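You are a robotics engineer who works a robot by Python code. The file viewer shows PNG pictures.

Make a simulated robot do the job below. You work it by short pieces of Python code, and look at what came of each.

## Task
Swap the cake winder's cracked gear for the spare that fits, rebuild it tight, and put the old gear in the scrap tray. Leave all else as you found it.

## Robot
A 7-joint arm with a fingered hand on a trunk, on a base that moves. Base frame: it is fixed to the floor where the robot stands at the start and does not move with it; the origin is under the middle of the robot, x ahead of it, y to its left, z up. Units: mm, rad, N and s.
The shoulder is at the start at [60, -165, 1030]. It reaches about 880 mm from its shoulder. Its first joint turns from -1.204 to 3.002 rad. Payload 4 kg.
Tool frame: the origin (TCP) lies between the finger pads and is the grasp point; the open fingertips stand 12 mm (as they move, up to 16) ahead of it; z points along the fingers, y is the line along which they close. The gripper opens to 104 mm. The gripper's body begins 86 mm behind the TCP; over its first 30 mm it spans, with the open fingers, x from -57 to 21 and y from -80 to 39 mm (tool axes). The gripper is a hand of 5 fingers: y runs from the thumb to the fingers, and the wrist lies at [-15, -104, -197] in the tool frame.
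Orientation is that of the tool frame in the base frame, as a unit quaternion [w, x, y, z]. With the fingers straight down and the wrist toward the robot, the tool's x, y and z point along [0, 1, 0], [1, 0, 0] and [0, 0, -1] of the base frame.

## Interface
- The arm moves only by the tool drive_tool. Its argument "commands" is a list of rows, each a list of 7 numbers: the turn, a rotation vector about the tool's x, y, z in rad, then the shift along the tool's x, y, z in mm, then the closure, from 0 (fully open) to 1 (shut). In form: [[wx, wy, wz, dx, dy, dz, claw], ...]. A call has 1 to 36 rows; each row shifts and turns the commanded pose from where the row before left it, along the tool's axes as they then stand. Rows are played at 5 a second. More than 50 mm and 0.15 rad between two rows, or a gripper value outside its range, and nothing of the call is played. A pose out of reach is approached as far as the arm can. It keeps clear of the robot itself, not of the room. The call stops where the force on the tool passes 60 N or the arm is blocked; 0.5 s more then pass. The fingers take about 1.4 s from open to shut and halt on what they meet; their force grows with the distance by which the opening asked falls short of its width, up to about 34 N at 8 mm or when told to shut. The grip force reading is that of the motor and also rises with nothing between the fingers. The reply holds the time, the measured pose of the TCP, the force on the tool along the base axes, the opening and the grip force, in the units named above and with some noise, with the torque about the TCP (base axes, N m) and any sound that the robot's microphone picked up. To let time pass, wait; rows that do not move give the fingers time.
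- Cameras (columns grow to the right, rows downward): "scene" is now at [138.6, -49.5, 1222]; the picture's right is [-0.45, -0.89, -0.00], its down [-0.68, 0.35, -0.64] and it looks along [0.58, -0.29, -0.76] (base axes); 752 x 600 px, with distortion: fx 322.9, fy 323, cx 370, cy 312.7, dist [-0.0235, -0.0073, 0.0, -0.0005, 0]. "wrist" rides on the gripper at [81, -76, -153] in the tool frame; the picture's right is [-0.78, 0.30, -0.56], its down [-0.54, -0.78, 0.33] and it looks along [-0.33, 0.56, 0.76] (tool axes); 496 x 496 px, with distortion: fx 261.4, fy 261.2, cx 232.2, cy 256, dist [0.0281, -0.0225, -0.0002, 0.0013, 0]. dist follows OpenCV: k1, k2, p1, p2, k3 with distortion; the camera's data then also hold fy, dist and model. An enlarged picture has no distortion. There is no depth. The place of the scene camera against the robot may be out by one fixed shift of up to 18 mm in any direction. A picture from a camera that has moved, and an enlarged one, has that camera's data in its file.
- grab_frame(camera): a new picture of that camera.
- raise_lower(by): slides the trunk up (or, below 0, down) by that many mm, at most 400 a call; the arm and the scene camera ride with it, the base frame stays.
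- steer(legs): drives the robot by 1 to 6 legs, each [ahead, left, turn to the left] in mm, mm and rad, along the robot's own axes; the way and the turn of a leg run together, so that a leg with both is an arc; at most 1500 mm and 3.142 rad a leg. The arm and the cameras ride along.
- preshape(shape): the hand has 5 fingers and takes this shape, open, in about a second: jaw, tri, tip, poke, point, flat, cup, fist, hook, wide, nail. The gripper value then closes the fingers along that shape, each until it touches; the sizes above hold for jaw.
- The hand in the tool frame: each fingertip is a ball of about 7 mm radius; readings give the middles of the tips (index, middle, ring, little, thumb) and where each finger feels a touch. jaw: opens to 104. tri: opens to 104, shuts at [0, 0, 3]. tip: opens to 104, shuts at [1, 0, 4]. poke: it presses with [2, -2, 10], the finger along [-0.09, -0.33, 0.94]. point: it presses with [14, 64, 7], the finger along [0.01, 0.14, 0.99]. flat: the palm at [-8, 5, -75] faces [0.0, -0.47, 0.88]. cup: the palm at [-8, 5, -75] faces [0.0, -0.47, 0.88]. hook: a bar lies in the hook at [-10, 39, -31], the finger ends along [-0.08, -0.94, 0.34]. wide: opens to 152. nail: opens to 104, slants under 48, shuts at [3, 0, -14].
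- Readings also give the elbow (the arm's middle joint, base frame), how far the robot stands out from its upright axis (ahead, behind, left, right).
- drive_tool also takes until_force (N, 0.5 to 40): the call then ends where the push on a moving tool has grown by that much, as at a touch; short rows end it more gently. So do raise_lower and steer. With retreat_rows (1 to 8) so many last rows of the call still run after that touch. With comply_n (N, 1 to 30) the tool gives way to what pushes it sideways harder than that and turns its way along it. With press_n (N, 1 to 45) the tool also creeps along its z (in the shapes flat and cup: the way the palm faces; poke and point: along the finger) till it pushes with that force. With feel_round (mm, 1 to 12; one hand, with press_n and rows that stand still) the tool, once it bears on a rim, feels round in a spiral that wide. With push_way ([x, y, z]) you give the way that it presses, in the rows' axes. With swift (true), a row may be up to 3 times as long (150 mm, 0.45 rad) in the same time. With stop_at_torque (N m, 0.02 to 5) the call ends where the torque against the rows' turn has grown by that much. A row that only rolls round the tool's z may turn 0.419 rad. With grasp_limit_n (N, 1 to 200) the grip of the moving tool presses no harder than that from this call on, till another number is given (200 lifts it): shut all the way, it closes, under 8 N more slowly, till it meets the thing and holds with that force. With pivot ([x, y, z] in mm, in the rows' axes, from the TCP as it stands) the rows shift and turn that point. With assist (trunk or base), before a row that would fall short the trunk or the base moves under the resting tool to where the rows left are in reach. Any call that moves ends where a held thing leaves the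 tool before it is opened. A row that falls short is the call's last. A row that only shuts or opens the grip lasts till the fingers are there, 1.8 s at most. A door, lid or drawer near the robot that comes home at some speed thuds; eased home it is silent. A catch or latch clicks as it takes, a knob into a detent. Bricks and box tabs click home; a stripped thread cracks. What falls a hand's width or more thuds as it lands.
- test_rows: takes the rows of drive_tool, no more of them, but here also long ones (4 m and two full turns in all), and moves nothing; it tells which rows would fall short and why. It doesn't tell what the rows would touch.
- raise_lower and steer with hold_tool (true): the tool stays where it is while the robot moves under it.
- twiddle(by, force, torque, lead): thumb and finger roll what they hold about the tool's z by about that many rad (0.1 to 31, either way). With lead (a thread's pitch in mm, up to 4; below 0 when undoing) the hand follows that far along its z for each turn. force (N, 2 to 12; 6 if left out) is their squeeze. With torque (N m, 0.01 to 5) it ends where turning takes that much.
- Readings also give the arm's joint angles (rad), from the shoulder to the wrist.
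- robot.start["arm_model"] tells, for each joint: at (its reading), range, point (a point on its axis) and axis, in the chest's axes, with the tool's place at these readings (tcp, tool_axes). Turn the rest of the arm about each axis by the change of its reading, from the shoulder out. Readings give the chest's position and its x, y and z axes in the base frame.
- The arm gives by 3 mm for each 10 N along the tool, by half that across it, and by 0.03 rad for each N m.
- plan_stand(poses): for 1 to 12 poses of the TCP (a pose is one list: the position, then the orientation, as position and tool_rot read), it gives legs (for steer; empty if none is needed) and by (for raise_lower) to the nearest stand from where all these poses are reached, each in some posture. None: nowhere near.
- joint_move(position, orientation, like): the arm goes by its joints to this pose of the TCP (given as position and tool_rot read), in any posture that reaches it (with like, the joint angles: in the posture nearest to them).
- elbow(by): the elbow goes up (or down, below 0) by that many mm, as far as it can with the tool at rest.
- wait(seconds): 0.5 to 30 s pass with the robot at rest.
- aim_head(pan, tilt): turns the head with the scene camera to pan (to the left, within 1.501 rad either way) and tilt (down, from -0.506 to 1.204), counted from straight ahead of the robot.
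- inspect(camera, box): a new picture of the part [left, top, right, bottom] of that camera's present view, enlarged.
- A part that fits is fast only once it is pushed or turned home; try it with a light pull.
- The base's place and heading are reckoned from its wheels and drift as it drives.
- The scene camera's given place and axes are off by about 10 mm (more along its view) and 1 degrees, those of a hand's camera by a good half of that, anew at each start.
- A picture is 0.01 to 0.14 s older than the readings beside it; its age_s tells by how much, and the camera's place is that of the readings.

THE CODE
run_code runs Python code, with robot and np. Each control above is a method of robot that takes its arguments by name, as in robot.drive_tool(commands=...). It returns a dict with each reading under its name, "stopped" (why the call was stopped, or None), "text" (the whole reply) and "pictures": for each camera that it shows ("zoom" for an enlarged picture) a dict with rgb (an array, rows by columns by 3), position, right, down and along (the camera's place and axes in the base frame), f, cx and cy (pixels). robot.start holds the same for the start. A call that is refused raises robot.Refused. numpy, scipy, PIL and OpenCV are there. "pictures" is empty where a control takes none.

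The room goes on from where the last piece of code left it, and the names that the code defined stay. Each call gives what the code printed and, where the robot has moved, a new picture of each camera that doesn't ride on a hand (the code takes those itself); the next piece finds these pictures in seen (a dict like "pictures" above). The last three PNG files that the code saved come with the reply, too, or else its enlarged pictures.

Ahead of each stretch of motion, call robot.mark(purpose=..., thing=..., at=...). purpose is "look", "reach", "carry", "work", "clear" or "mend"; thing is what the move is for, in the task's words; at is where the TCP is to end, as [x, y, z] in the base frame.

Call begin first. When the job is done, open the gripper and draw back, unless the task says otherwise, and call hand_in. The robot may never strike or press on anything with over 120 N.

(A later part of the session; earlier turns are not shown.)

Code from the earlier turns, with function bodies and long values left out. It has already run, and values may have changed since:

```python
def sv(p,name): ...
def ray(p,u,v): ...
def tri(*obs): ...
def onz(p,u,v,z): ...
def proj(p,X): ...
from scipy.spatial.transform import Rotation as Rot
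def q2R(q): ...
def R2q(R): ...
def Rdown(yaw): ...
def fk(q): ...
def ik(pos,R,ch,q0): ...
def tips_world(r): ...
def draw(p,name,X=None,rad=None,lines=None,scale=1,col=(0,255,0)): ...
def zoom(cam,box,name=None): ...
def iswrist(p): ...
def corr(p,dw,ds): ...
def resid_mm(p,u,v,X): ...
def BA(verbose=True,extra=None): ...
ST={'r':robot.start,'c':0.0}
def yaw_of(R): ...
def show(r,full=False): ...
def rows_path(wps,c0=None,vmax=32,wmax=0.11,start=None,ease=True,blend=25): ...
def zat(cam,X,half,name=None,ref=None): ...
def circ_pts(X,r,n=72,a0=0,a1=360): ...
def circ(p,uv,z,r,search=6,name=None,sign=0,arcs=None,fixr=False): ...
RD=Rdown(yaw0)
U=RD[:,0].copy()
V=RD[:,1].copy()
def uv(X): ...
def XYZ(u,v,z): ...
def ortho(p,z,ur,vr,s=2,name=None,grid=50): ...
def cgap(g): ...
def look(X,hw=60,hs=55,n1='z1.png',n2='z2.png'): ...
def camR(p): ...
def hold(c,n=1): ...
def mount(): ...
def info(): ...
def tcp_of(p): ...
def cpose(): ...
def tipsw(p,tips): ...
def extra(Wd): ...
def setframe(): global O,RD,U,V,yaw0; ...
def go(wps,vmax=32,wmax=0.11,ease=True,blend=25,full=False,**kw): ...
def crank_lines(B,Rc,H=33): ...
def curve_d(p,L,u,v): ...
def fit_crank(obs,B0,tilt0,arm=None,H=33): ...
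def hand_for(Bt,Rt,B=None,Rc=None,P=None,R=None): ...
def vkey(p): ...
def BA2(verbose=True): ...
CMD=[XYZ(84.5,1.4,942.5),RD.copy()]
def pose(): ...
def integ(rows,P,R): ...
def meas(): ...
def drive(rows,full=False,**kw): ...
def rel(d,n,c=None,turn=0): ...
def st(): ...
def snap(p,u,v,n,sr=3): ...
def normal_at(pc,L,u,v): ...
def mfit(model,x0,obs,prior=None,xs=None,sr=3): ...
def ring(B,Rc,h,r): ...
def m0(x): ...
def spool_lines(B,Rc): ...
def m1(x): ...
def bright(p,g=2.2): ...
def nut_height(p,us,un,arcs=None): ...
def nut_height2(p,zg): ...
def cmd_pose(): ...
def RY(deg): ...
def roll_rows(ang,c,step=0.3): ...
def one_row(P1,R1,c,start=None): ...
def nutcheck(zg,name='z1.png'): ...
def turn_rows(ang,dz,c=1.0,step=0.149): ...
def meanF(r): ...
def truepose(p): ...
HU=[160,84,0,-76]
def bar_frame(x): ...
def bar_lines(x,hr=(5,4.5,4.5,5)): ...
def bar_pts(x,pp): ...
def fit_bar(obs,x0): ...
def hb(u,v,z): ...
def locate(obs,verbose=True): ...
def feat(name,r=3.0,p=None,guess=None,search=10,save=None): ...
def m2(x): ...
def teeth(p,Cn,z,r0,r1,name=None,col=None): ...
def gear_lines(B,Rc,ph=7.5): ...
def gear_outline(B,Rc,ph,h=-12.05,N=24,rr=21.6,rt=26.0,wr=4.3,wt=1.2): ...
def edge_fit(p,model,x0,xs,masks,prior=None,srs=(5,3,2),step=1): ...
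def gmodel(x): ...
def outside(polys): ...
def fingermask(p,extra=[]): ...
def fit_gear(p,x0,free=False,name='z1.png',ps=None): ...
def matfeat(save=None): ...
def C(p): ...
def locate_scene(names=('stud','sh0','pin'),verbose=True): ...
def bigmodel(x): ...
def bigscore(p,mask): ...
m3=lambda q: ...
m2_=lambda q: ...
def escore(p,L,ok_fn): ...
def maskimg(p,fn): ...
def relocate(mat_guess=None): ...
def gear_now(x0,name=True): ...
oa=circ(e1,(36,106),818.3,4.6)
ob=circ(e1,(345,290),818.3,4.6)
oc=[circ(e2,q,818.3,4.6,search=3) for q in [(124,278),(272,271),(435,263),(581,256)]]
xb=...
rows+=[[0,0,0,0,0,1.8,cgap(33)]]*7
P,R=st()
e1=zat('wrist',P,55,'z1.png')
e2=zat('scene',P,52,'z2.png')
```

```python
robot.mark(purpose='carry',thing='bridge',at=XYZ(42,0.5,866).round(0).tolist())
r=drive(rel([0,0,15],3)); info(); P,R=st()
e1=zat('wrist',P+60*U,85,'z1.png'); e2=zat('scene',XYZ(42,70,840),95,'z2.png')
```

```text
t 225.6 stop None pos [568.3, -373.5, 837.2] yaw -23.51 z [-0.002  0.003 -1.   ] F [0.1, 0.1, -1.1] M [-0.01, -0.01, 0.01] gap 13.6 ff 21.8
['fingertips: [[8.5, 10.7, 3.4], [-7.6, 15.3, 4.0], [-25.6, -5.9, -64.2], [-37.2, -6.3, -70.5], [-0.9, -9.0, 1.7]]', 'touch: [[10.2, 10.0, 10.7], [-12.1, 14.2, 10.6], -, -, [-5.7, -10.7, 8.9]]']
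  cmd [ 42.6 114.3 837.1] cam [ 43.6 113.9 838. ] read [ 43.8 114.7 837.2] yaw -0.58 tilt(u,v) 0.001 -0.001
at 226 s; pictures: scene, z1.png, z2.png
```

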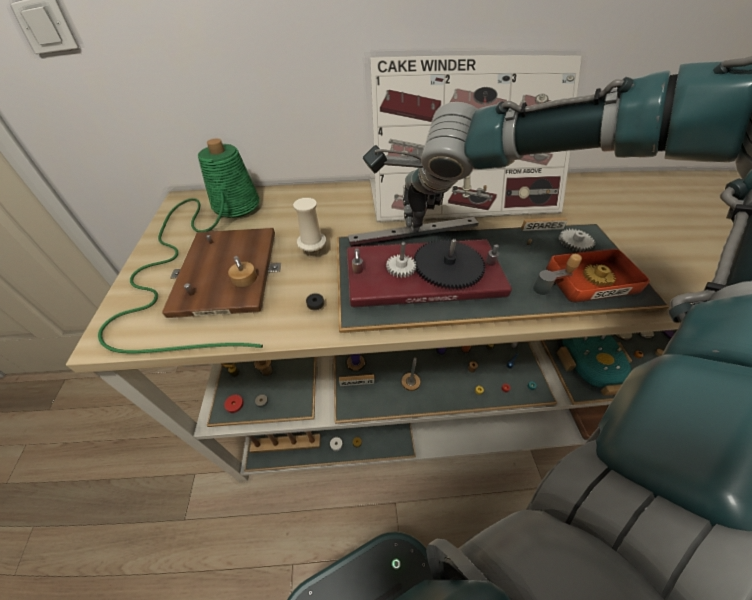

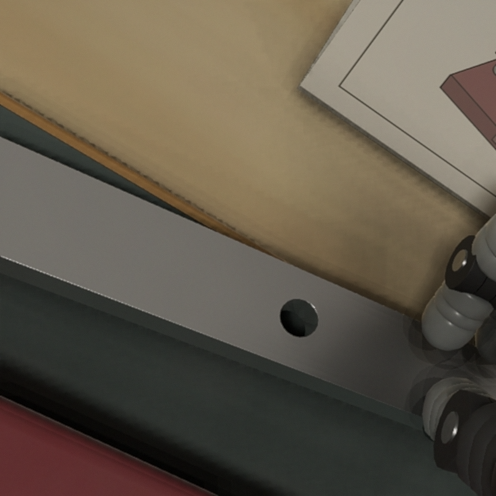

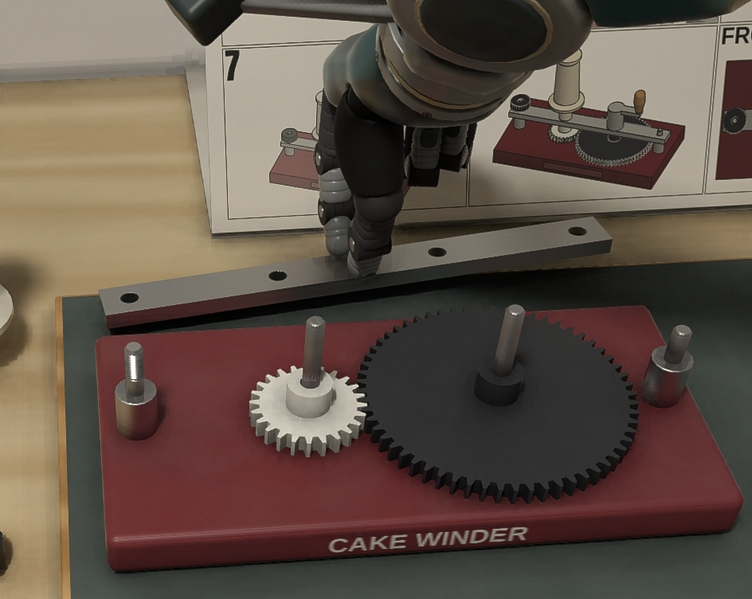

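```python
locate_scene()
zb=828
oc=[circ(e2,q,zb,4.6,search=3) for q in [(128,297),(277,275),(437,252),(577,231)]]
ob=circ(e1,(298,317),zb,4.6)
e3=zat('wrist',XYZ(160,100,826),60,'z3.png')
xb=fit_bar([(e2,[h,0,0],o[1],o[2],.4) for h,o in zip(HU,oc)]+[(e1,[84,0,0],ob[1],ob[2],.6),(e2,[174,12,0],99,289,.6),(e2,[174,-12,0],106,316,.6),(e2,[-90.3,12,0],593,216,.6),(e2,[-90.3,-12,0],612,239,.6)],[42,112,828,0,0,0.1])
print('in tool',(R.T@(XYZ(*xb[:3])-P)).round(1))
draw(C(e1),'z1.png',lines=bar_lines(xb,[4.6]*4),scale=1.5); draw(C(e2),'z2.png',lines=bar_lines(xb,[4.6]*4),scale=1.5); draw(C(e3),'z3.png',lines=bar_lines(xb,[4.6]*4),scale=1.5)
```

```text
circle [ 508.2 -221.9  877.8] r 2.98 uv 374.7 301.1 inl 120 / 120
circle [ 445.7 -369.7  885.9] r 3.08 uv 375.1 299.8 inl 97 / 108
circle [ 416.  -439.5  869.9] r 3.46 uv 374.9 303.4 inl 74 / 83
  scene shift [ 0.4 -0.2 -0.4] [ 0.16 -0.02 -0.12  0.13 -0.05 -0.12]
circle [ 599.  -261.6  828. ] r 4.25 uv 129.0 297.6 inl 102 / 120
circle [ 580.1 -335.7  828. ] r 4.28 uv 277.3 275.5 inl 81 / 120
circle [ 559.  -418.3  828. ] r 4.35 uv 436.8 251.6 inl 86 / 120
circle [ 539.7 -493.4  828. ] r 4.35 uv 577.0 230.8 inl 89 / 120
circle [ 579.8 -334.6  828. ] r 4.57 uv 298.8 317.4 inl 120 / 120
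bar centre [ 41.7 115.4 829.2] roll,pitch,yaw deg [ 2.86 -1.31  7.1 ] res [ 0.3  0.3  0.   0.3 -0.4  0.3 -0.3  0.2  1.4  0.5 -1.  -0.4 -0.5 -0.2  0.1 -0.8  0.5  0.2  1. ]
holes [[158.7, 100.7, 826.8], [83.3, 110.1, 828.3], [0.0, 120.6, 830.0], [-75.4, 130.0, 831.5]]
in tool [-1.9  1.5  8.9]
at 226 s; pictures: z1.png, z2.png, z3.png
```

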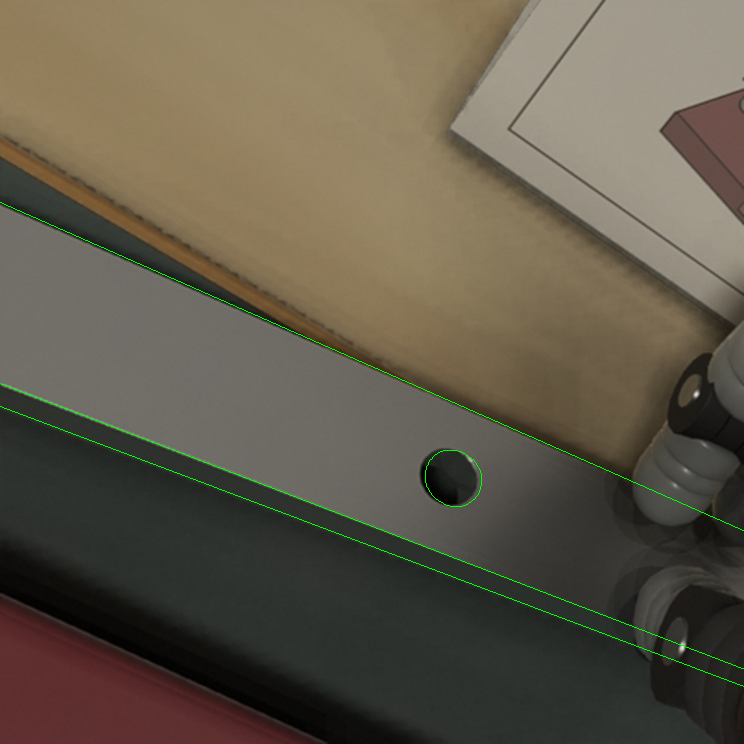

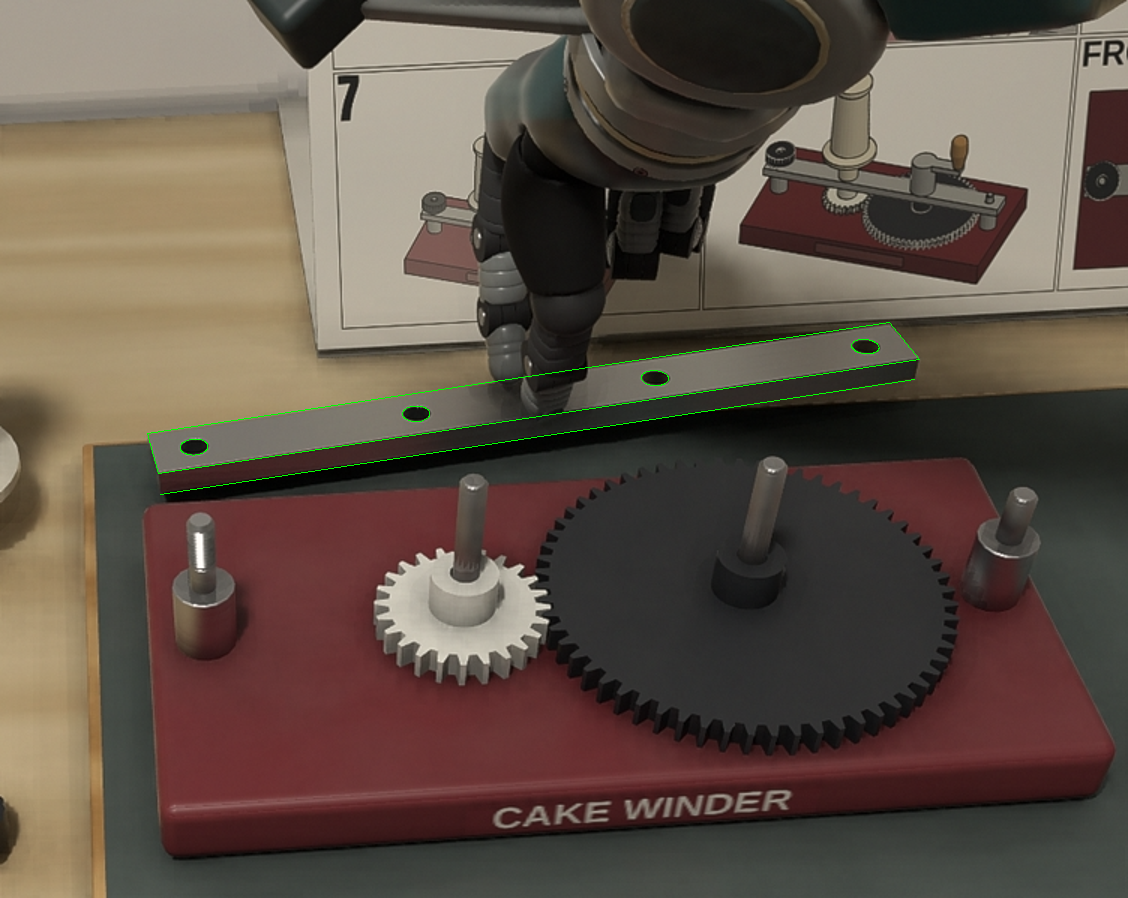

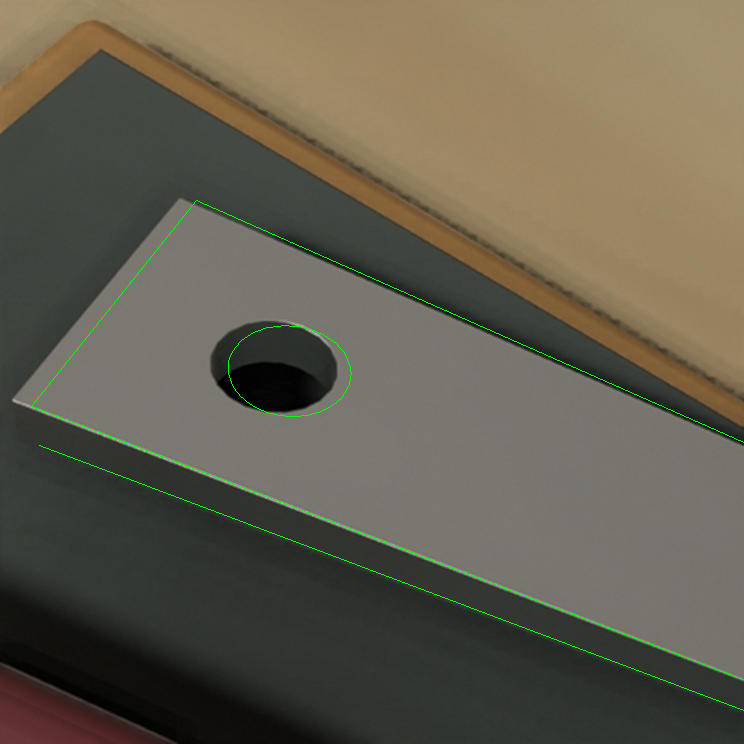

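```python
B,A_=bar_frame(xb); CMD[0]=P.copy(); P,R=pose()
Dn=Rot.from_rotvec(np.array([0,0,-xb[5]])).as_matrix()
h2=(XYZ(42,117,823.5)+Dn@(P-B),Dn@R)
robot.mark(purpose='mend',thing='bridge',at=(h2[0]-[0,0,5]).round(0).tolist())
r=go([(*h2,1.0)],vmax=4,wmax=0.035,ease=False); st()
r=drive(rel([0,0,-9],5),until_force=1.8); info(); st()
r=drive(hold(0.78)+hold(cgap(34))); st()
r=go([(CMD[0]+[0,0,45],RD,cgap(70))],vmax=16); 
r=robot.preshape(shape='nail'); ST['r']=r; ST['c']=0.0; show(r); info(); P,R=st()
e1=zat('wrist',XYZ(110,117,818),85,'z1.png'); e2=zat('scene',XYZ(42,70,840),95,'z2.png')
```

```text
t 226.6 stop None pos [570.2, -372.8, 832.7] yaw -30.77 z [ 0.001  0.003 -1.   ] F [0.5, -0.1, -0.9] M [-0.01, -0.02, -0.01] gap 13.6 ff 22.2
  cmd [ 44.1 115.7 832.4] cam [ 44.8 115.3 833. ] read [ 45.2 116.2 832.7] yaw -7.96 tilt(u,v) 0.001 -0.001
t 228.2 stop stopped in row 5: the force on the tool changed by as much as was asked; the commanded pose now lies on the row's line, as far along as the tool got pos [568.3, -373.4, 828.1] yaw -30.67 z [ 0.001  0.003 -1.   ] F [-0.2, -0.6, -0.1] M [0.05, -0.03, -0.01] gap 13.5 ff 21.9
['fingertips: [[8.5, 10.7, 3.4], [-7.6, 15.3, 4.0], [-26.5, -5.3, -64.9], [-37.5, -6.8, -70.8], [-0.9, -9.0, 1.7]]', 'touch: [[10.0, 10.2, 10.7], [-12.5, 14.1, 11.3], -, -, [-4.9, -10.2, 8.3]]', "stopped in row 5: the force on the tool changed by as much as was asked; the commanded pose now lies on the row's line, as far along as the tool got"]
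  cmd [ 44.1 115.7 828. ] cam [ 44.7 116.8 827.9] read [ 43.9 114.7 828.1] yaw -7.82 tilt(u,v) 0.001 0.001
t 229.8 stop None pos [568.1, -373.4, 828.3] yaw -30.67 z [ 0.001  0.003 -1.   ] F [-0.4, 0.2, -0.4] M [-0.01, 0.03, 0.0] gap 31.8 ff 0.0
  cmd [ 44.1 115.7 828. ] cam [ 44.7 116.6 828.1] read [ 43.9 114.5 828.3] yaw -7.83 tilt(u,v) 0.000 0.001
t 231.2 stop None pos [569.3, -373.0, 873.1] yaw -23.00 z [ 0.003  0.007 -1.   ] F [-0.8, -0.6, -0.4] M [-0.01, 0.01, -0.01] gap 69.3 ff 0.0
t 232.1 stop None pos [569.2, -373.1, 872.9] yaw -23.10 z [ 0.002  0.004 -1.   ] F [0.1, 0.2, 0.6] M [-0.02, -0.04, -0.03] gap 89.8 ff 0.0
['fingertips: [[1.7, 58.1, 2.4], [-9.4, -3.9, -42.1], [-25.7, -7.2, -56.4], [-35.8, -9.9, -61.2], [0.2, -58.5, 0.7]]']
  cmd [ 44.1 115.7 873. ] cam [ 44.9 116.1 872.2] read [ 44.6 115.4 872.9] yaw -0.22 tilt(u,v) 0.004 0.001
at 235 s; pictures: scene, z1.png, z2.png
```

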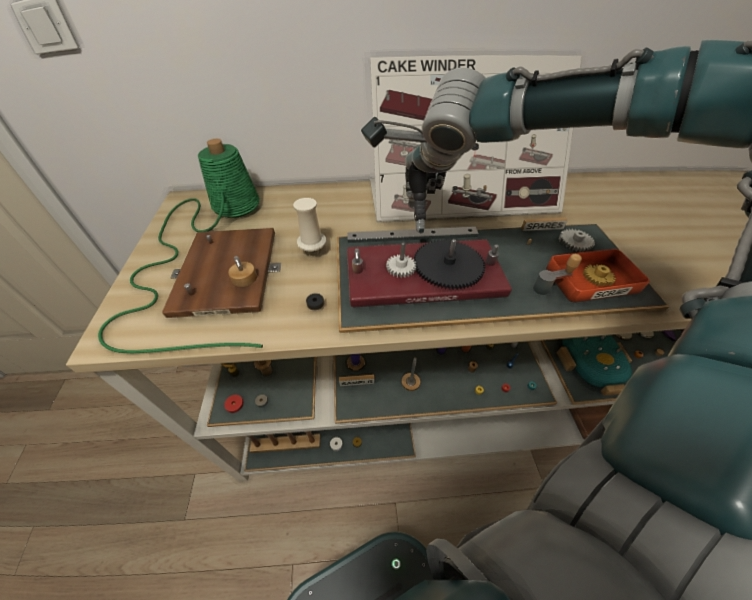

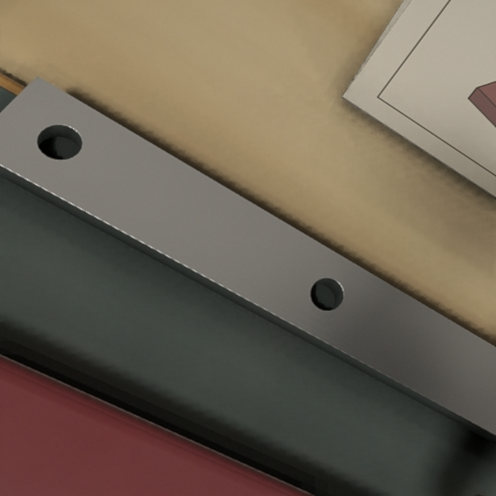

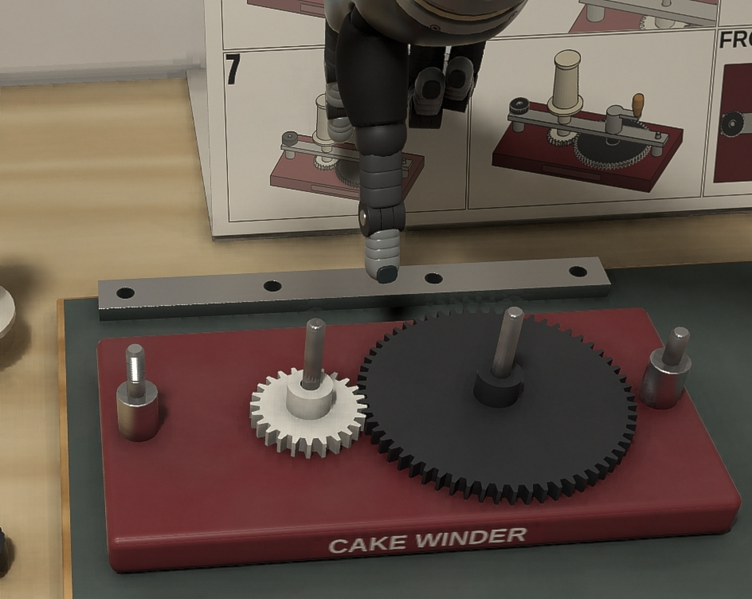

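```python
locate_scene(('stud','sh0'))
oa=circ(e1,(59,142),818.5,4.6); ob=circ(e1,(327,294),818.5,4.6)
oc=[circ(e2,q,818.5,4.6,search=3) for q in [(125,293),(272,286),(433,278),(577,271)]]
xb=fit_bar([(e2,[h,0,0],o[1],o[2],.5) for h,o in zip(HU,oc)]+[(e1,[160,0,0],oa[1],oa[2],1),(e1,[84,0,0],ob[1],ob[2],1)],[42,117,818.3,0,0,0])
P,R=locate([(*oa,bar_pts(xb,[160,0,0])),(*ob,bar_pts(xb,[84,0,0]))])
CMD[0]=P.copy()
Rb_=RY(np.degrees(xb[5]))
robot.mark(purpose='reach',thing='bridge',at=XYZ(xb[0],xb[1],815).round(0).tolist())
tg=XYZ(xb[0]-0.8,xb[1],842)
r=drive(rows_path([(tg,Rb_,cgap(34))],vmax=10)+hold(cgap(34),2)); info(); P,R=st()
e1=zat('wrist',P,65,'z1.png'); e2=zat('scene',P,52,'z2.png')
```

```text
circle [ 508.1 -221.8  877.8] r 2.98 uv 374.7 301.1 inl 118 / 118
circle [ 445.6 -369.6  885.9] r 3.08 uv 374.7 299.9 inl 99 / 107
  scene shift [ 0.3 -0.1 -0.3] [ 0.14 -0.08 -0.15  0.07]
circle [ 616.6 -266.3  818.5] r 4.61 uv 59.5 141.8 inl 120 / 120
circle [ 586.  -335.7  818.5] r 4.57 uv 326.6 293.8 inl 120 / 120
circle [ 617.2 -266.9  818.5] r 4.53 uv 125.0 292.7 inl 116 / 120
circle [ 586.7 -336.7  818.5] r 4.51 uv 272.0 285.7 inl 112 / 120
circle [ 553.  -413.9  818.5] r 4.55 uv 433.2 278.0 inl 114 / 120
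circle [ 522.5 -483.7  818.5] r 4.58 uv 577.6 271.1 inl 119 / 120
bar centre [ 43.2 115.4 819.5] roll,pitch,yaw deg [-0.   -0.06 -0.76] res [-0.2  0.  -0.1  0.  -0.1  0.   0.   0.   0.   0.1  0.5  0.2 -0. ]
holes [[161.1, 117.0, 819.4], [85.2, 116.0, 819.5], [1.2, 114.9, 819.5], [-74.8, 113.9, 819.6]]
  shift [-0.4 -0.1  1. ] res [-0.1   0.03  0.12 -0.03] true TCP [ 44.7 115.8 873.1] cmd [ 44.1 115.7 873. ]
t 241.1 stop None pos [569.5, -375.0, 842.6] yaw -23.57 z [ 0.001  0.006 -1.   ] F [-0.2, 0.2, 0.0] M [-0.02, 0.03, 0.0] gap 33.8 ff 0.1
['mean force: [-0.07, 0.05, 0.18]', 'fingertips: [[1.4, 20.3, -15.5], [-8.7, -4.4, -47.7], [-25.7, -7.2, -56.4], [-35.7, -7.9, -62.3], [2.1, -23.9, -15.8]]']
  cmd [ 42.4 115.4 842. ] cam [ 41.6 115.8 841.7] read [ 42.9 116.4 842.6] yaw -0.68 tilt(u,v) 0.000 0.000
at 241 s; pictures: scene, z1.png, z2.png
```

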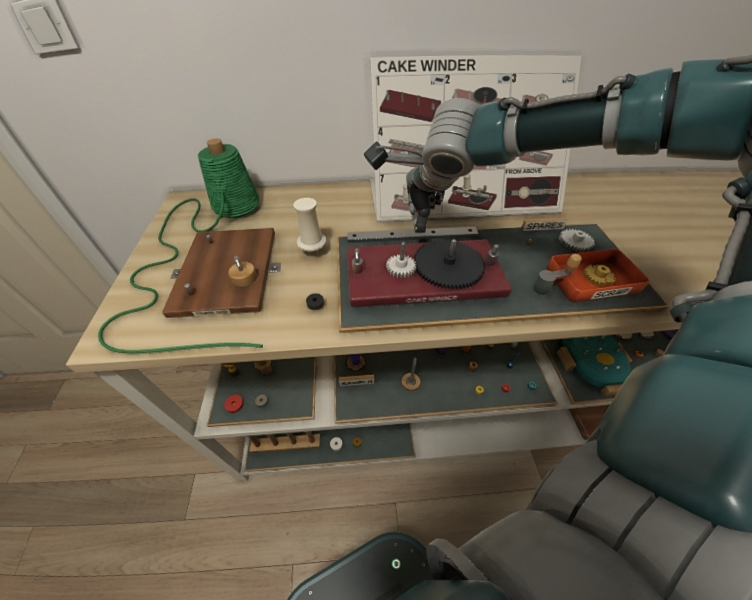

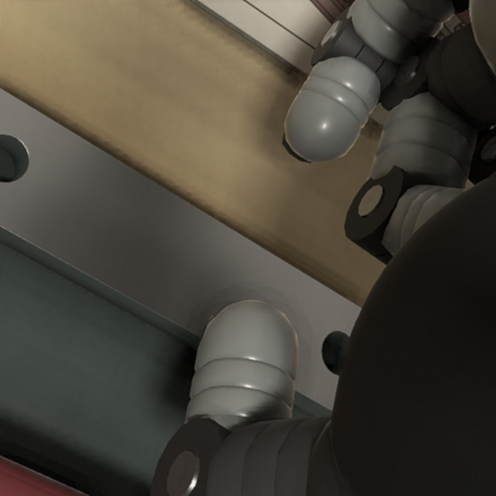

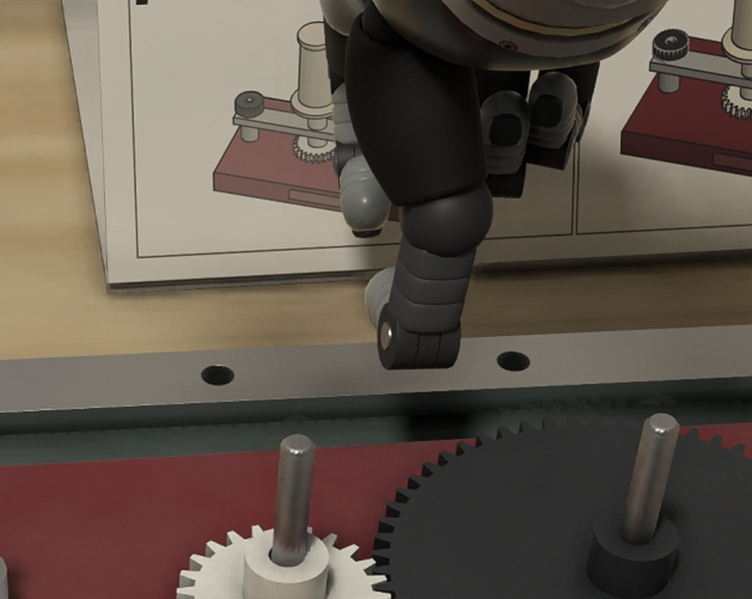

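```python
locate_scene(('stud','sh0'))
e3=zat('wrist',P+[0,0,20]-20*V,70,'z1.png')
e4=zat('wrist',P+[0,0,20]+25*V,55,'z2.png')
oa=circ(zat('wrist',bar_pts(xb,[160,0,0]),42),(248,248),819.4,4.6,search=12); ob=circ(zat('wrist',bar_pts(xb,[84,0,0]),42),(248,248),819.4,4.6,search=12)
P,R=locate([(*oa,bar_pts(xb,[160,0,0])),(*ob,bar_pts(xb,[84,0,0]))])
X,res=tri((C(e1),182,472),(C(e2),386,333)); print('thumb IP disk',(R.T@(X-P)).round(1),res)
X,res=tri((C(e1),330,37),(C(e2),337,158)); print('index DIP disk',(R.T@(X-P)).round(1),res)
X,res=tri((C(e1),247,345),(C(e2),389,294)); print('thumb tip',(R.T@(X-P)).round(1),res)
X,res=tri((C(e1),322,122),(C(e2),365,207)); print('index tip',(R.T@(X-P)).round(1),res)
print('base back edge',uv(onz(C(e2),20,464,831)),uv(onz(C(e2),380,448,831)))
e5=zat('wrist',XYZ(100,70,825),60,'z3.png')
```

```text
circle [ 508.  -221.8  877.8] r 2.97 uv 374.7 301.2 inl 120 / 120
circle [ 445.5 -369.6  885.9] r 3.10 uv 374.8 299.9 inl 99 / 106
  scene shift [ 0.4 -0.1 -0.3] [ 0.15 -0.07 -0.15  0.07]
circle [ 616.7 -266.6  819.4] r 4.64 uv 249.6 243.5 inl 120 / 120
circle [ 586.3 -336.   819.4] r 4.64 uv 249.4 244.0 inl 120 / 120
  shift [-0.8  0.2  0.5] res [-0.04 -0.03  0.04  0.04] true TCP [ 41.4 115.  842.1] cmd [ 42.4 115.4 842. ]
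thumb IP disk [  7.9 -45.2 -21.3] [0.4 0.4]
index DIP disk [  8.8  35.5 -21.6] [0.6 0.6]
thumb tip [  2.8 -22.8 -17.6] [0.1 0.1]
index tip [  1.6  23.1 -14.3] [0.2 0.2]
base back edge [143.7  66.9 831. ] [ 48.6  65.1 831. ]
at 241 s; pictures: z1.png, z2.png, z3.png
```

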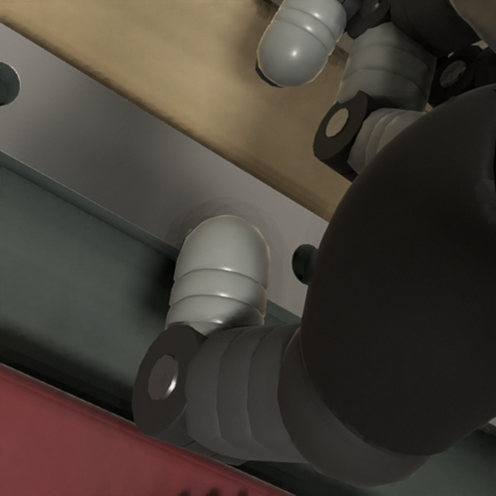

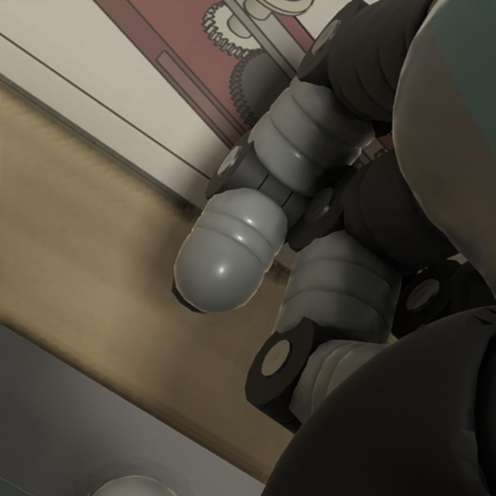

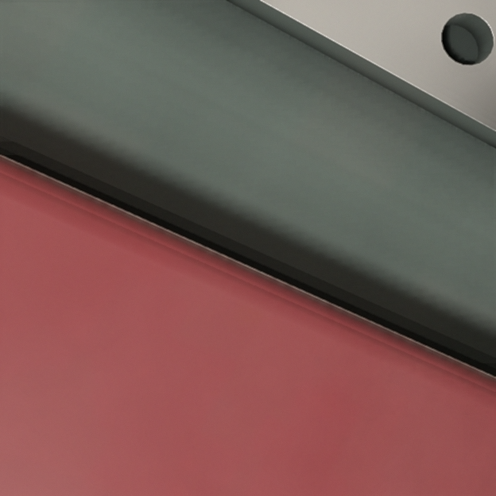

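```python
CMD[0]=P.copy()
robot.mark(purpose='mend',thing='bridge',at=XYZ(41.5,122,803).round(0).tolist())
rows=rows_path([(XYZ(41.4,122.3,822),Rb_,cgap(34))],vmax=8,ease=False)
r=drive(rows); 
r=drive(rel([0,0,-19],10),until_force=1.0); info(); P,R=st()
def barloc(x):
    pa=zat('wrist',bar_pts(x,[160,0,0]),42); pb=zat('wrist',bar_pts(x,[84,0,0]),42)
    oa=circ(pa,proj(C(pa),bar_pts(x,[160,0,0]))[0],x[2],4.6,search=16); ob=circ(pb,proj(C(pb),bar_pts(x,[84,0,0]))[0],x[2],4.6,search=16)
    return oa,ob
oa,ob=barloc(xb); P,R=locate([(*oa,bar_pts(xb,[160,0,0])),(*ob,bar_pts(xb,[84,0,0]))])
e1=zat('wrist',P+[0,0,16]-8*V,75,'z1.png'); e2=zat('scene',P+[0,0,16],52,'z2.png')
```

```text
t 242.1 stop None pos [576.5, -378.7, 821.7] yaw -23.57 z [ 0.001  0.006 -1.   ] F [0.0, 0.2, 0.4] M [-0.02, -0.02, 0.03] gap 34.3 ff 0.0
t 244.2 stop stopped in row 8: the force on the tool changed by as much as was asked; the commanded pose now lies on the row's line, as far along as the tool got pos [574.8, -379.3, 810.0] yaw -23.57 z [-0.001  0.004 -1.   ] F [1.0, -0.1, 1.0] M [0.03, 0.04, 0.01] gap 34.3 ff 0.1
['fingertips: [[1.4, 25.1, -13.5], [-9.1, -3.6, -46.8], [-25.7, -7.2, -56.4], [-35.7, -7.9, -62.3], [1.1, -25.4, -15.2]]', 'touch: [-, -, -, -, [-2.2, -18.7, -7.2]]', "stopped in row 8: the force on the tool changed by as much as was asked; the commanded pose now lies on the row's line, as far along as the tool got"]
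  cmd [ 41.4 122.3 810.5] cam [ 40.4 123.4 811.1] read [ 41.  122.9 810. ] yaw -0.74 tilt(u,v) 0.003 -0.001
circle [ 616.9 -267.7  819.5] r 4.67 uv 268.0 246.2 inl 120 / 120
circle [ 586.3 -337.1  819.5] r 4.65 uv 259.9 244.8 inl 120 / 120
  shift [-0.8  1.3  0.2] res [-0.07  0.03  0.04 -0.02] true TCP [ 41.2 122.1 811.2] cmd [ 41.4 122.3 810.5]
at 244 s; pictures: scene, z1.png, z2.png
```

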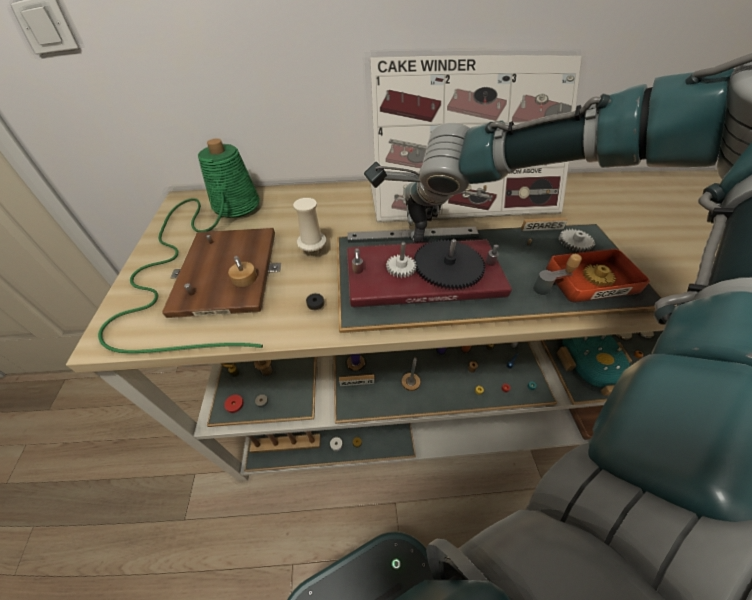

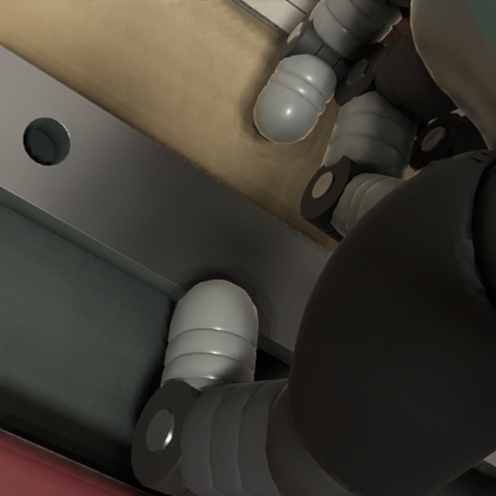

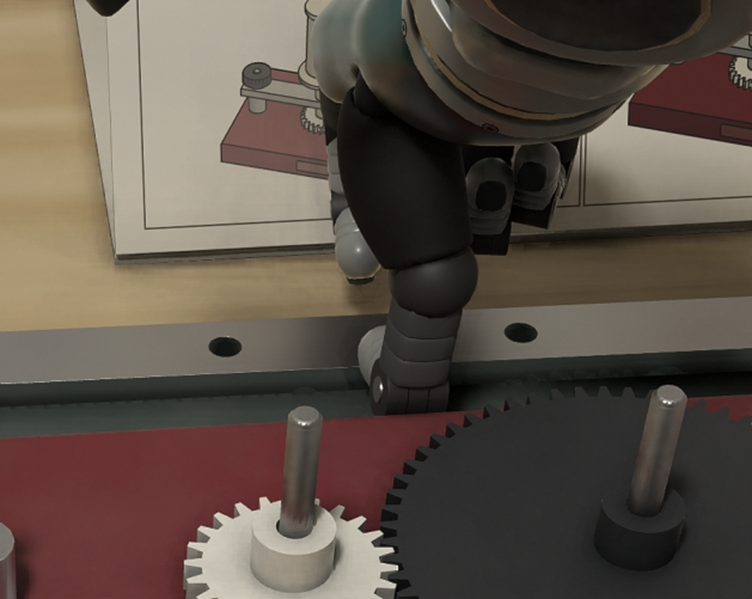

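```python
CMD[0]=XYZ(41.2,122.1,810.8)
r=drive(rel(-2.0*V+np.array([0,0,0.5]),1)+rel([0,0,-4],3),until_force=2.5); info(); st()
oa,ob=barloc(xb); P,R=locate([(*oa,bar_pts(xb,[160,0,0])),(*ob,bar_pts(xb,[84,0,0]))])
e1=zat('wrist',P+[0,0,16]-8*V,75,'z1.png'); e2=zat('scene',P+[0,0,16],52,'z2.png')
```

```text
t 245.4 stop stopped in row 3: the force on the tool changed by as much as was asked; the commanded pose now lies on the row's line, as far along as the tool got pos [574.2, -378.4, 810.2] yaw -23.57 z [-0.002  0.006 -1.   ] F [4.8, -1.2, 0.1] M [0.04, 0.08, -0.02] gap 35.8 ff 0.0
['fingertips: [[1.4, 25.1, -13.5], [-9.1, -3.6, -46.8], [-25.7, -7.2, -56.4], [-35.7, -7.9, -62.3], [2.3, -23.6, -15.2]]', 'touch: [-, -, -, -, [-0.4, -54.5, -19.8]]', "stopped in row 3: the force on the tool changed by as much as was asked; the commanded pose now lies on the row's line, as far along as the tool got"]
  cmd [ 41.2 122.1 810.8] cam [ 41.4 122.  811.5] read [ 41.6 122.  810.2] yaw -0.70 tilt(u,v) 0.002 -0.000
circle [ 616.8 -266.7  819.5] r 4.68 uv 253.1 239.7 inl 120 / 120
circle [ 586.4 -336.3  819.5] r 4.66 uv 253.2 243.4 inl 120 / 120
  shift [-0.8  0.3 -0. ] res [-0.01 -0.02  0.    0.03] true TCP [ 41.4 121.1 811.5] cmd [ 41.2 122.1 810.8]
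at 245 s; pictures: scene, z1.png, z2.png
```

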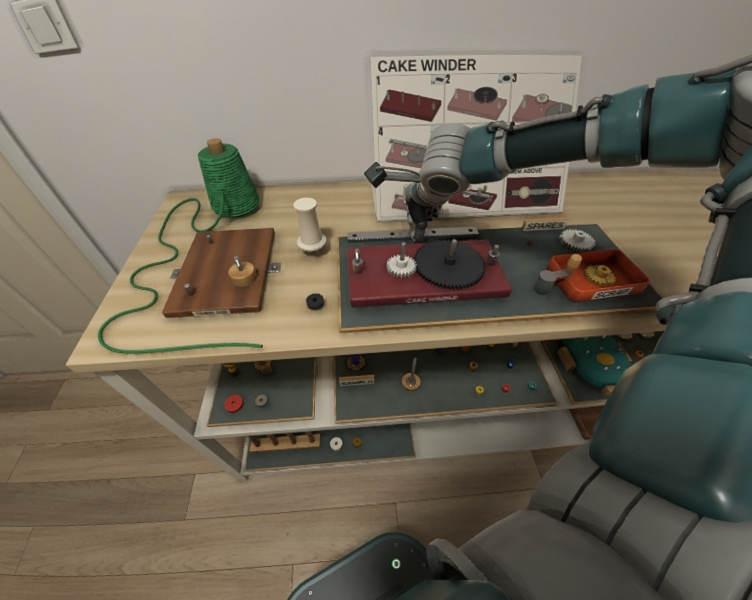

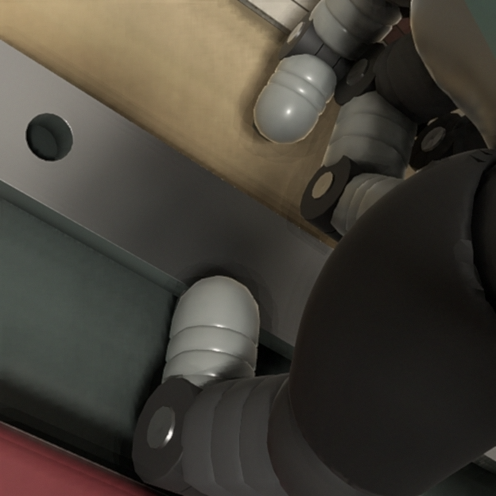

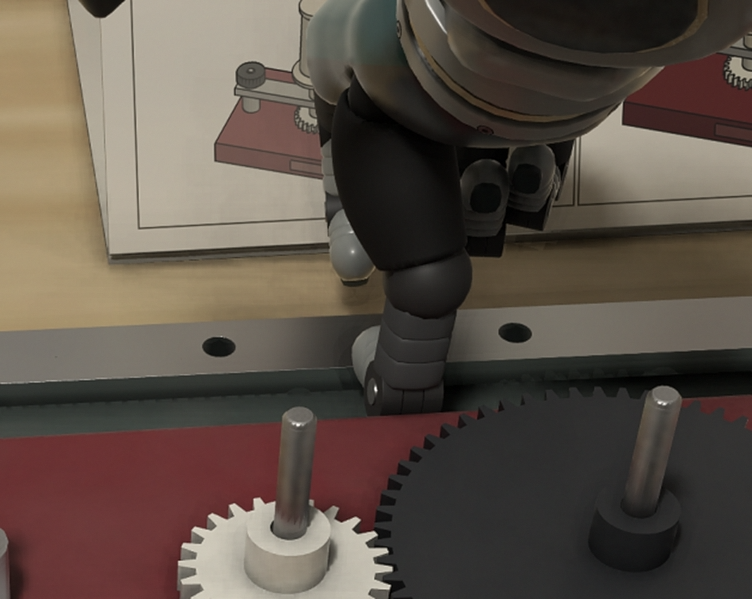

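```python
r=drive(rel(0.2*V+np.array([0,0,-3.0]),2),until_force=9); info(); st()
r=drive(rel(5.0*V+np.array([0,0,-0.8]),3),until_force=12); info(); P,R=st()
oa,ob=barloc(xb); print('holes in the hand-frame map',uv(onz(C(oa[0]),oa[1],oa[2],819.5)),uv(onz(C(ob[0]),ob[1],ob[2],819.5)))
e1=zat('wrist',P+[0,0,16]-8*V,75,'z1.png'); e2=zat('scene',XYZ(42,100,825),90,'z2.png')
```

```text
t 246.1 stop None pos [574.1, -376.8, 810.4] yaw -23.67 z [-0.003  0.008 -1.   ] F [5.8, -2.8, 3.3] M [0.12, 0.23, 0.01] gap 37.1 ff 0.0
['fingertips: [[1.4, 25.1, -13.5], [-9.1, -3.6, -46.8], [-25.7, -7.2, -56.4], [-35.7, -7.9, -62.3], [0.7, -24.0, -14.1]]', 'touch: [-, -, -, -, [-2.5, -55.0, -19.1]]']
  cmd [ 41.2 122.3 807.8] cam [ 42.3 121.5 810.6] read [ 43.1 121.3 810.4] yaw -0.69 tilt(u,v) 0.002 -0.004
t 247.2 stop None pos [576.9, -379.2, 810.4] yaw -23.51 z [ 0.001  0.006 -1.   ] F [0.7, -2.6, 7.0] M [0.07, 0.15, 0.06] gap 39.4 ff 0.1
['fingertips: [[1.4, 25.1, -13.5], [-9.1, -3.6, -46.8], [-25.7, -7.2, -56.4], [-35.7, -7.9, -62.3], [0.5, -27.2, -15.8]]', 'touch: [-, -, -, -, [-2.4, -20.7, -7.8]]']
  cmd [ 41.2 127.3 807. ] cam [ 41.5 125.  810.4] read [ 41.9 124.8 810.4] yaw -0.62 tilt(u,v) 0.003 -0.001
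circle [ 616.2 -266.8  819.5] r 4.66 uv 256.2 246.1 inl 120 / 120
circle [ 585.8 -336.1  819.5] r 4.65 uv 250.4 246.6 inl 120 / 120
holes in the hand-frame map [160.8 117.2 819.5] [ 85.1 116.2 819.5]
at 247 s; pictures: scene, z1.png, z2.png
```

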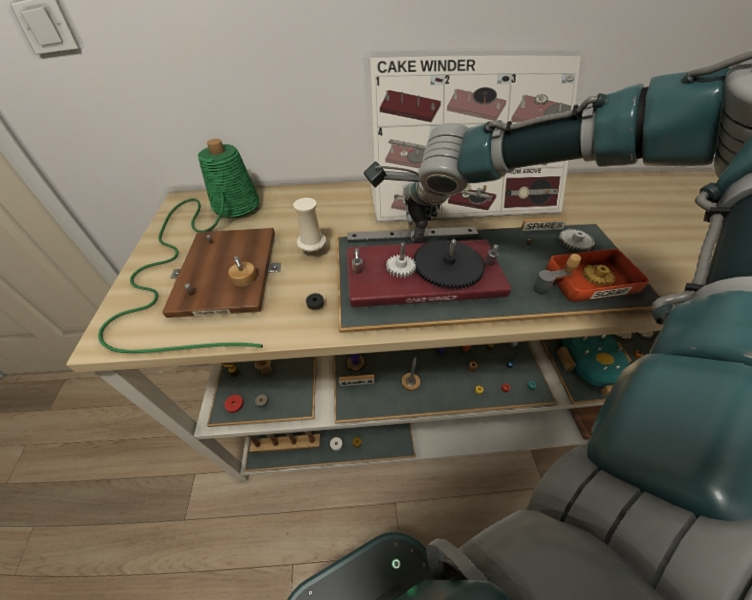

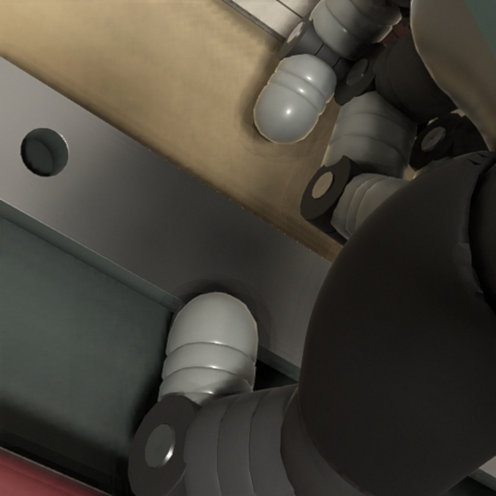

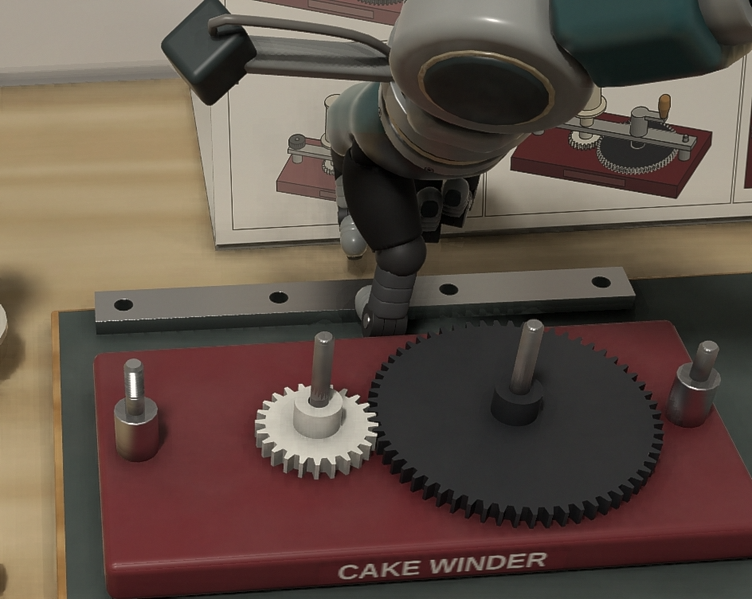

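```python
CMD[0]=XYZ(41.4,125.3,807.6)
NT=np.array([1.0,-18.7,-7.3])
def pitchR(deg):
    R_=Rot.from_rotvec(np.radians(deg)*U).as_matrix()@Rb_
    return R_
print((pitchR(12)@np.array([0,-1,0])).round(2))
def atN(u,v,z,deg):
    R_=pitchR(deg); return XYZ(u,v,z)-R_@NT,R_
wp=[(CMD[0]+[0,0,7],Rb_,cgap(34)),(*atN(42.8,101.7,822.5,12),cgap(34))]
r=go(wp,vmax=7,wmax=0.07,ease=False,blend=3); info(); st()
oa,ob=barloc(xb); P,R=locate([(*oa,bar_pts(xb,[160,0,0])),(*ob,bar_pts(xb,[84,0,0]))])
print('nail',uv(P+R@NT),'IP',uv(P+R@np.array([0,-46.2,-20.5])),'near face',uv(bar_pts(xb,[42,-12,0])))
e1=zat('wrist',P+[0,0,16]-8*V,75,'z1.png'); e2=zat('scene',P+[0,0,16],52,'z2.png')
```

```text
[-0.9   0.39  0.21]
t 248.5 stop None pos [570.7, -375.9, 809.6] yaw -23.55 z [-0.192  0.083 -0.978] F [0.0, -0.3, -0.1] M [0.0, -0.02, 0.01] gap 38.2 ff 0.1
['fingertips: [[1.4, 25.1, -13.5], [-9.1, -3.6, -46.8], [-25.7, -7.2, -56.4], [-35.7, -7.9, -62.3], [2.3, -27.5, -14.4]]']
  cmd [ 41.6 118.5 811.5] cam [ 41.6 119.3 811.6] read [ 42.6 117.8 809.6] yaw -0.69 tilt(u,v) 0.000 -0.209
circle [ 616.9 -267.1  819.5] r 4.68 uv 257.5 241.0 inl 120 / 120
circle [ 586.3 -336.7  819.5] r 4.67 uv 255.9 244.3 inl 120 / 120
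  shift [-0.7  0.7 -0.2] res [-0.01  0.01 -0.01  0.01] true TCP [ 42.  118.3 811.3] cmd [ 41.6 118.5 811.5]
nail [ 43.2 101.6 822.4] IP [ 42.5  77.4 841. ] near face [ 43.3 103.5 819.5]
at 248 s; pictures: scene, z1.png, z2.png
```

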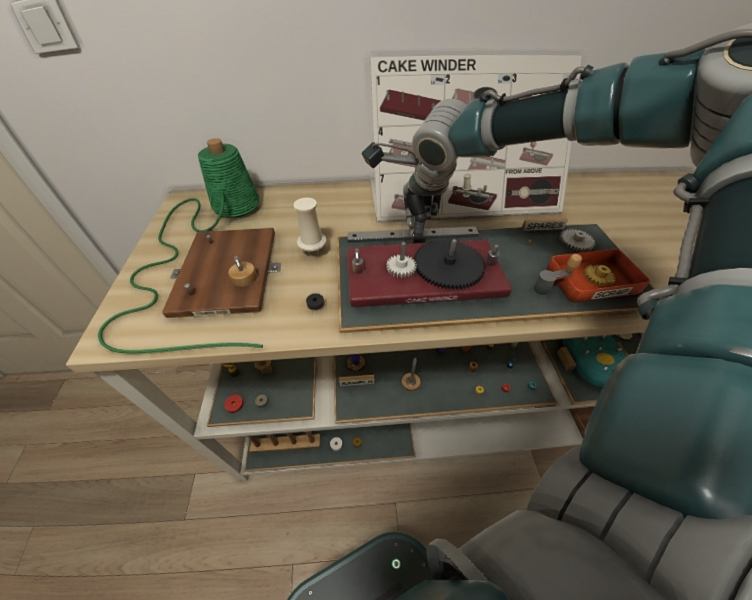

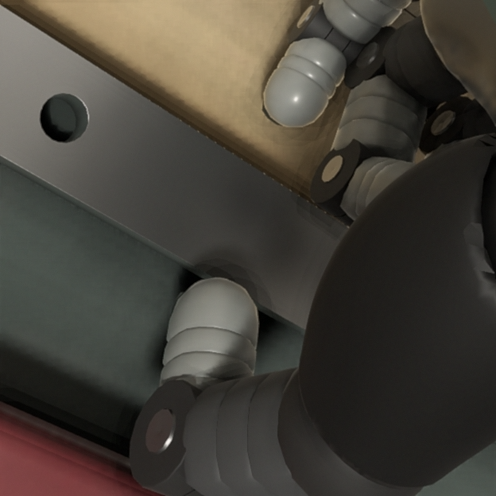

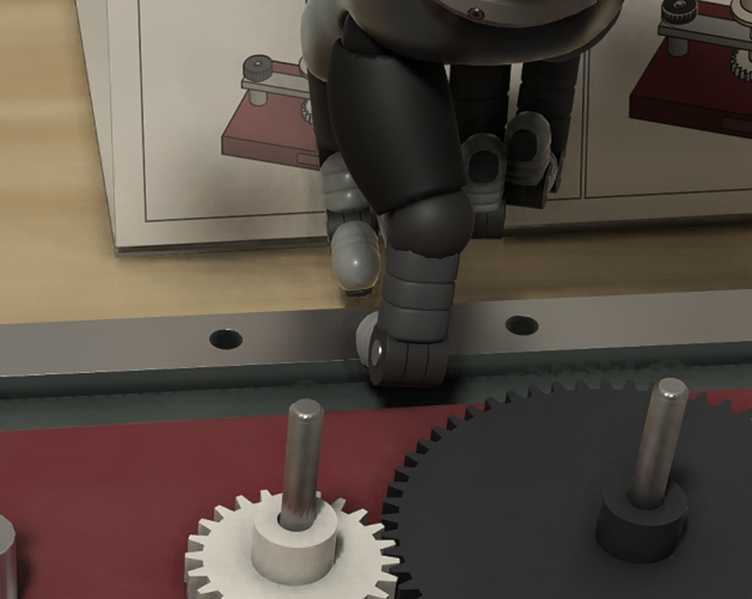

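```python
CMD[0]=P.copy()
r=drive(rel([0,0,-7.0],3),until_force=2.0); info(); st()
if not r['stopped']:
    r=drive(rel(7.5*V,4),until_force=5); info(); P,R=st()
locate_scene(('stud','sh0'))
e2=zat('scene',XYZ(42,100,825),90,'z2.png')
e1=zat('wrist',P+[0,0,16]-8*V,75,'z1.png')
```

```text
t 249.6 stop None pos [570.5, -376.0, 804.7] yaw -23.71 z [-0.192  0.083 -0.978] F [-0.1, 0.2, -0.8] M [-0.03, -0.03, -0.01] gap 36.0 ff 0.1
['fingertips: [[1.4, 25.1, -13.5], [-9.1, -3.6, -46.8], [-25.7, -7.2, -56.4], [-35.7, -7.9, -62.3], [2.8, -25.1, -14.9]]']
  cmd [ 42.  118.3 804.3] cam [ 42.2 118.1 803.6] read [ 42.4 117.7 804.7] yaw -0.79 tilt(u,v) 0.001 -0.209
t 250.8 stop None pos [578.1, -378.6, 804.1] yaw -23.56 z [-0.191  0.082 -0.978] F [-0.8, -0.8, 1.0] M [0.02, 0.01, -0.01] gap 35.0 ff 0.0
['fingertips: [[1.4, 25.1, -13.5], [-9.1, -3.6, -46.8], [-25.7, -7.2, -56.4], [-35.7, -7.9, -62.3], [0.7, -25.6, -15.2]]', 'touch: [-, -, -, -, [0.9, -20.5, -10.0]]']
  cmd [ 42.  125.8 804.3] cam [ 41.7 125.6 803.9] read [ 43.  125.7 804.1] yaw -0.77 tilt(u,v) 0.002 -0.209
circle [ 508.2 -221.8  877.8] r 2.96 uv 375.3 301.3 inl 120 / 120
circle [ 445.7 -369.5  885.9] r 3.08 uv 374.9 300.2 inl 95 / 103
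  scene shift [ 0.3 -0.2 -0.3] [ 0.14 -0.07 -0.14  0.07]
at 251 s; pictures: scene, z2.png, z1.png
```

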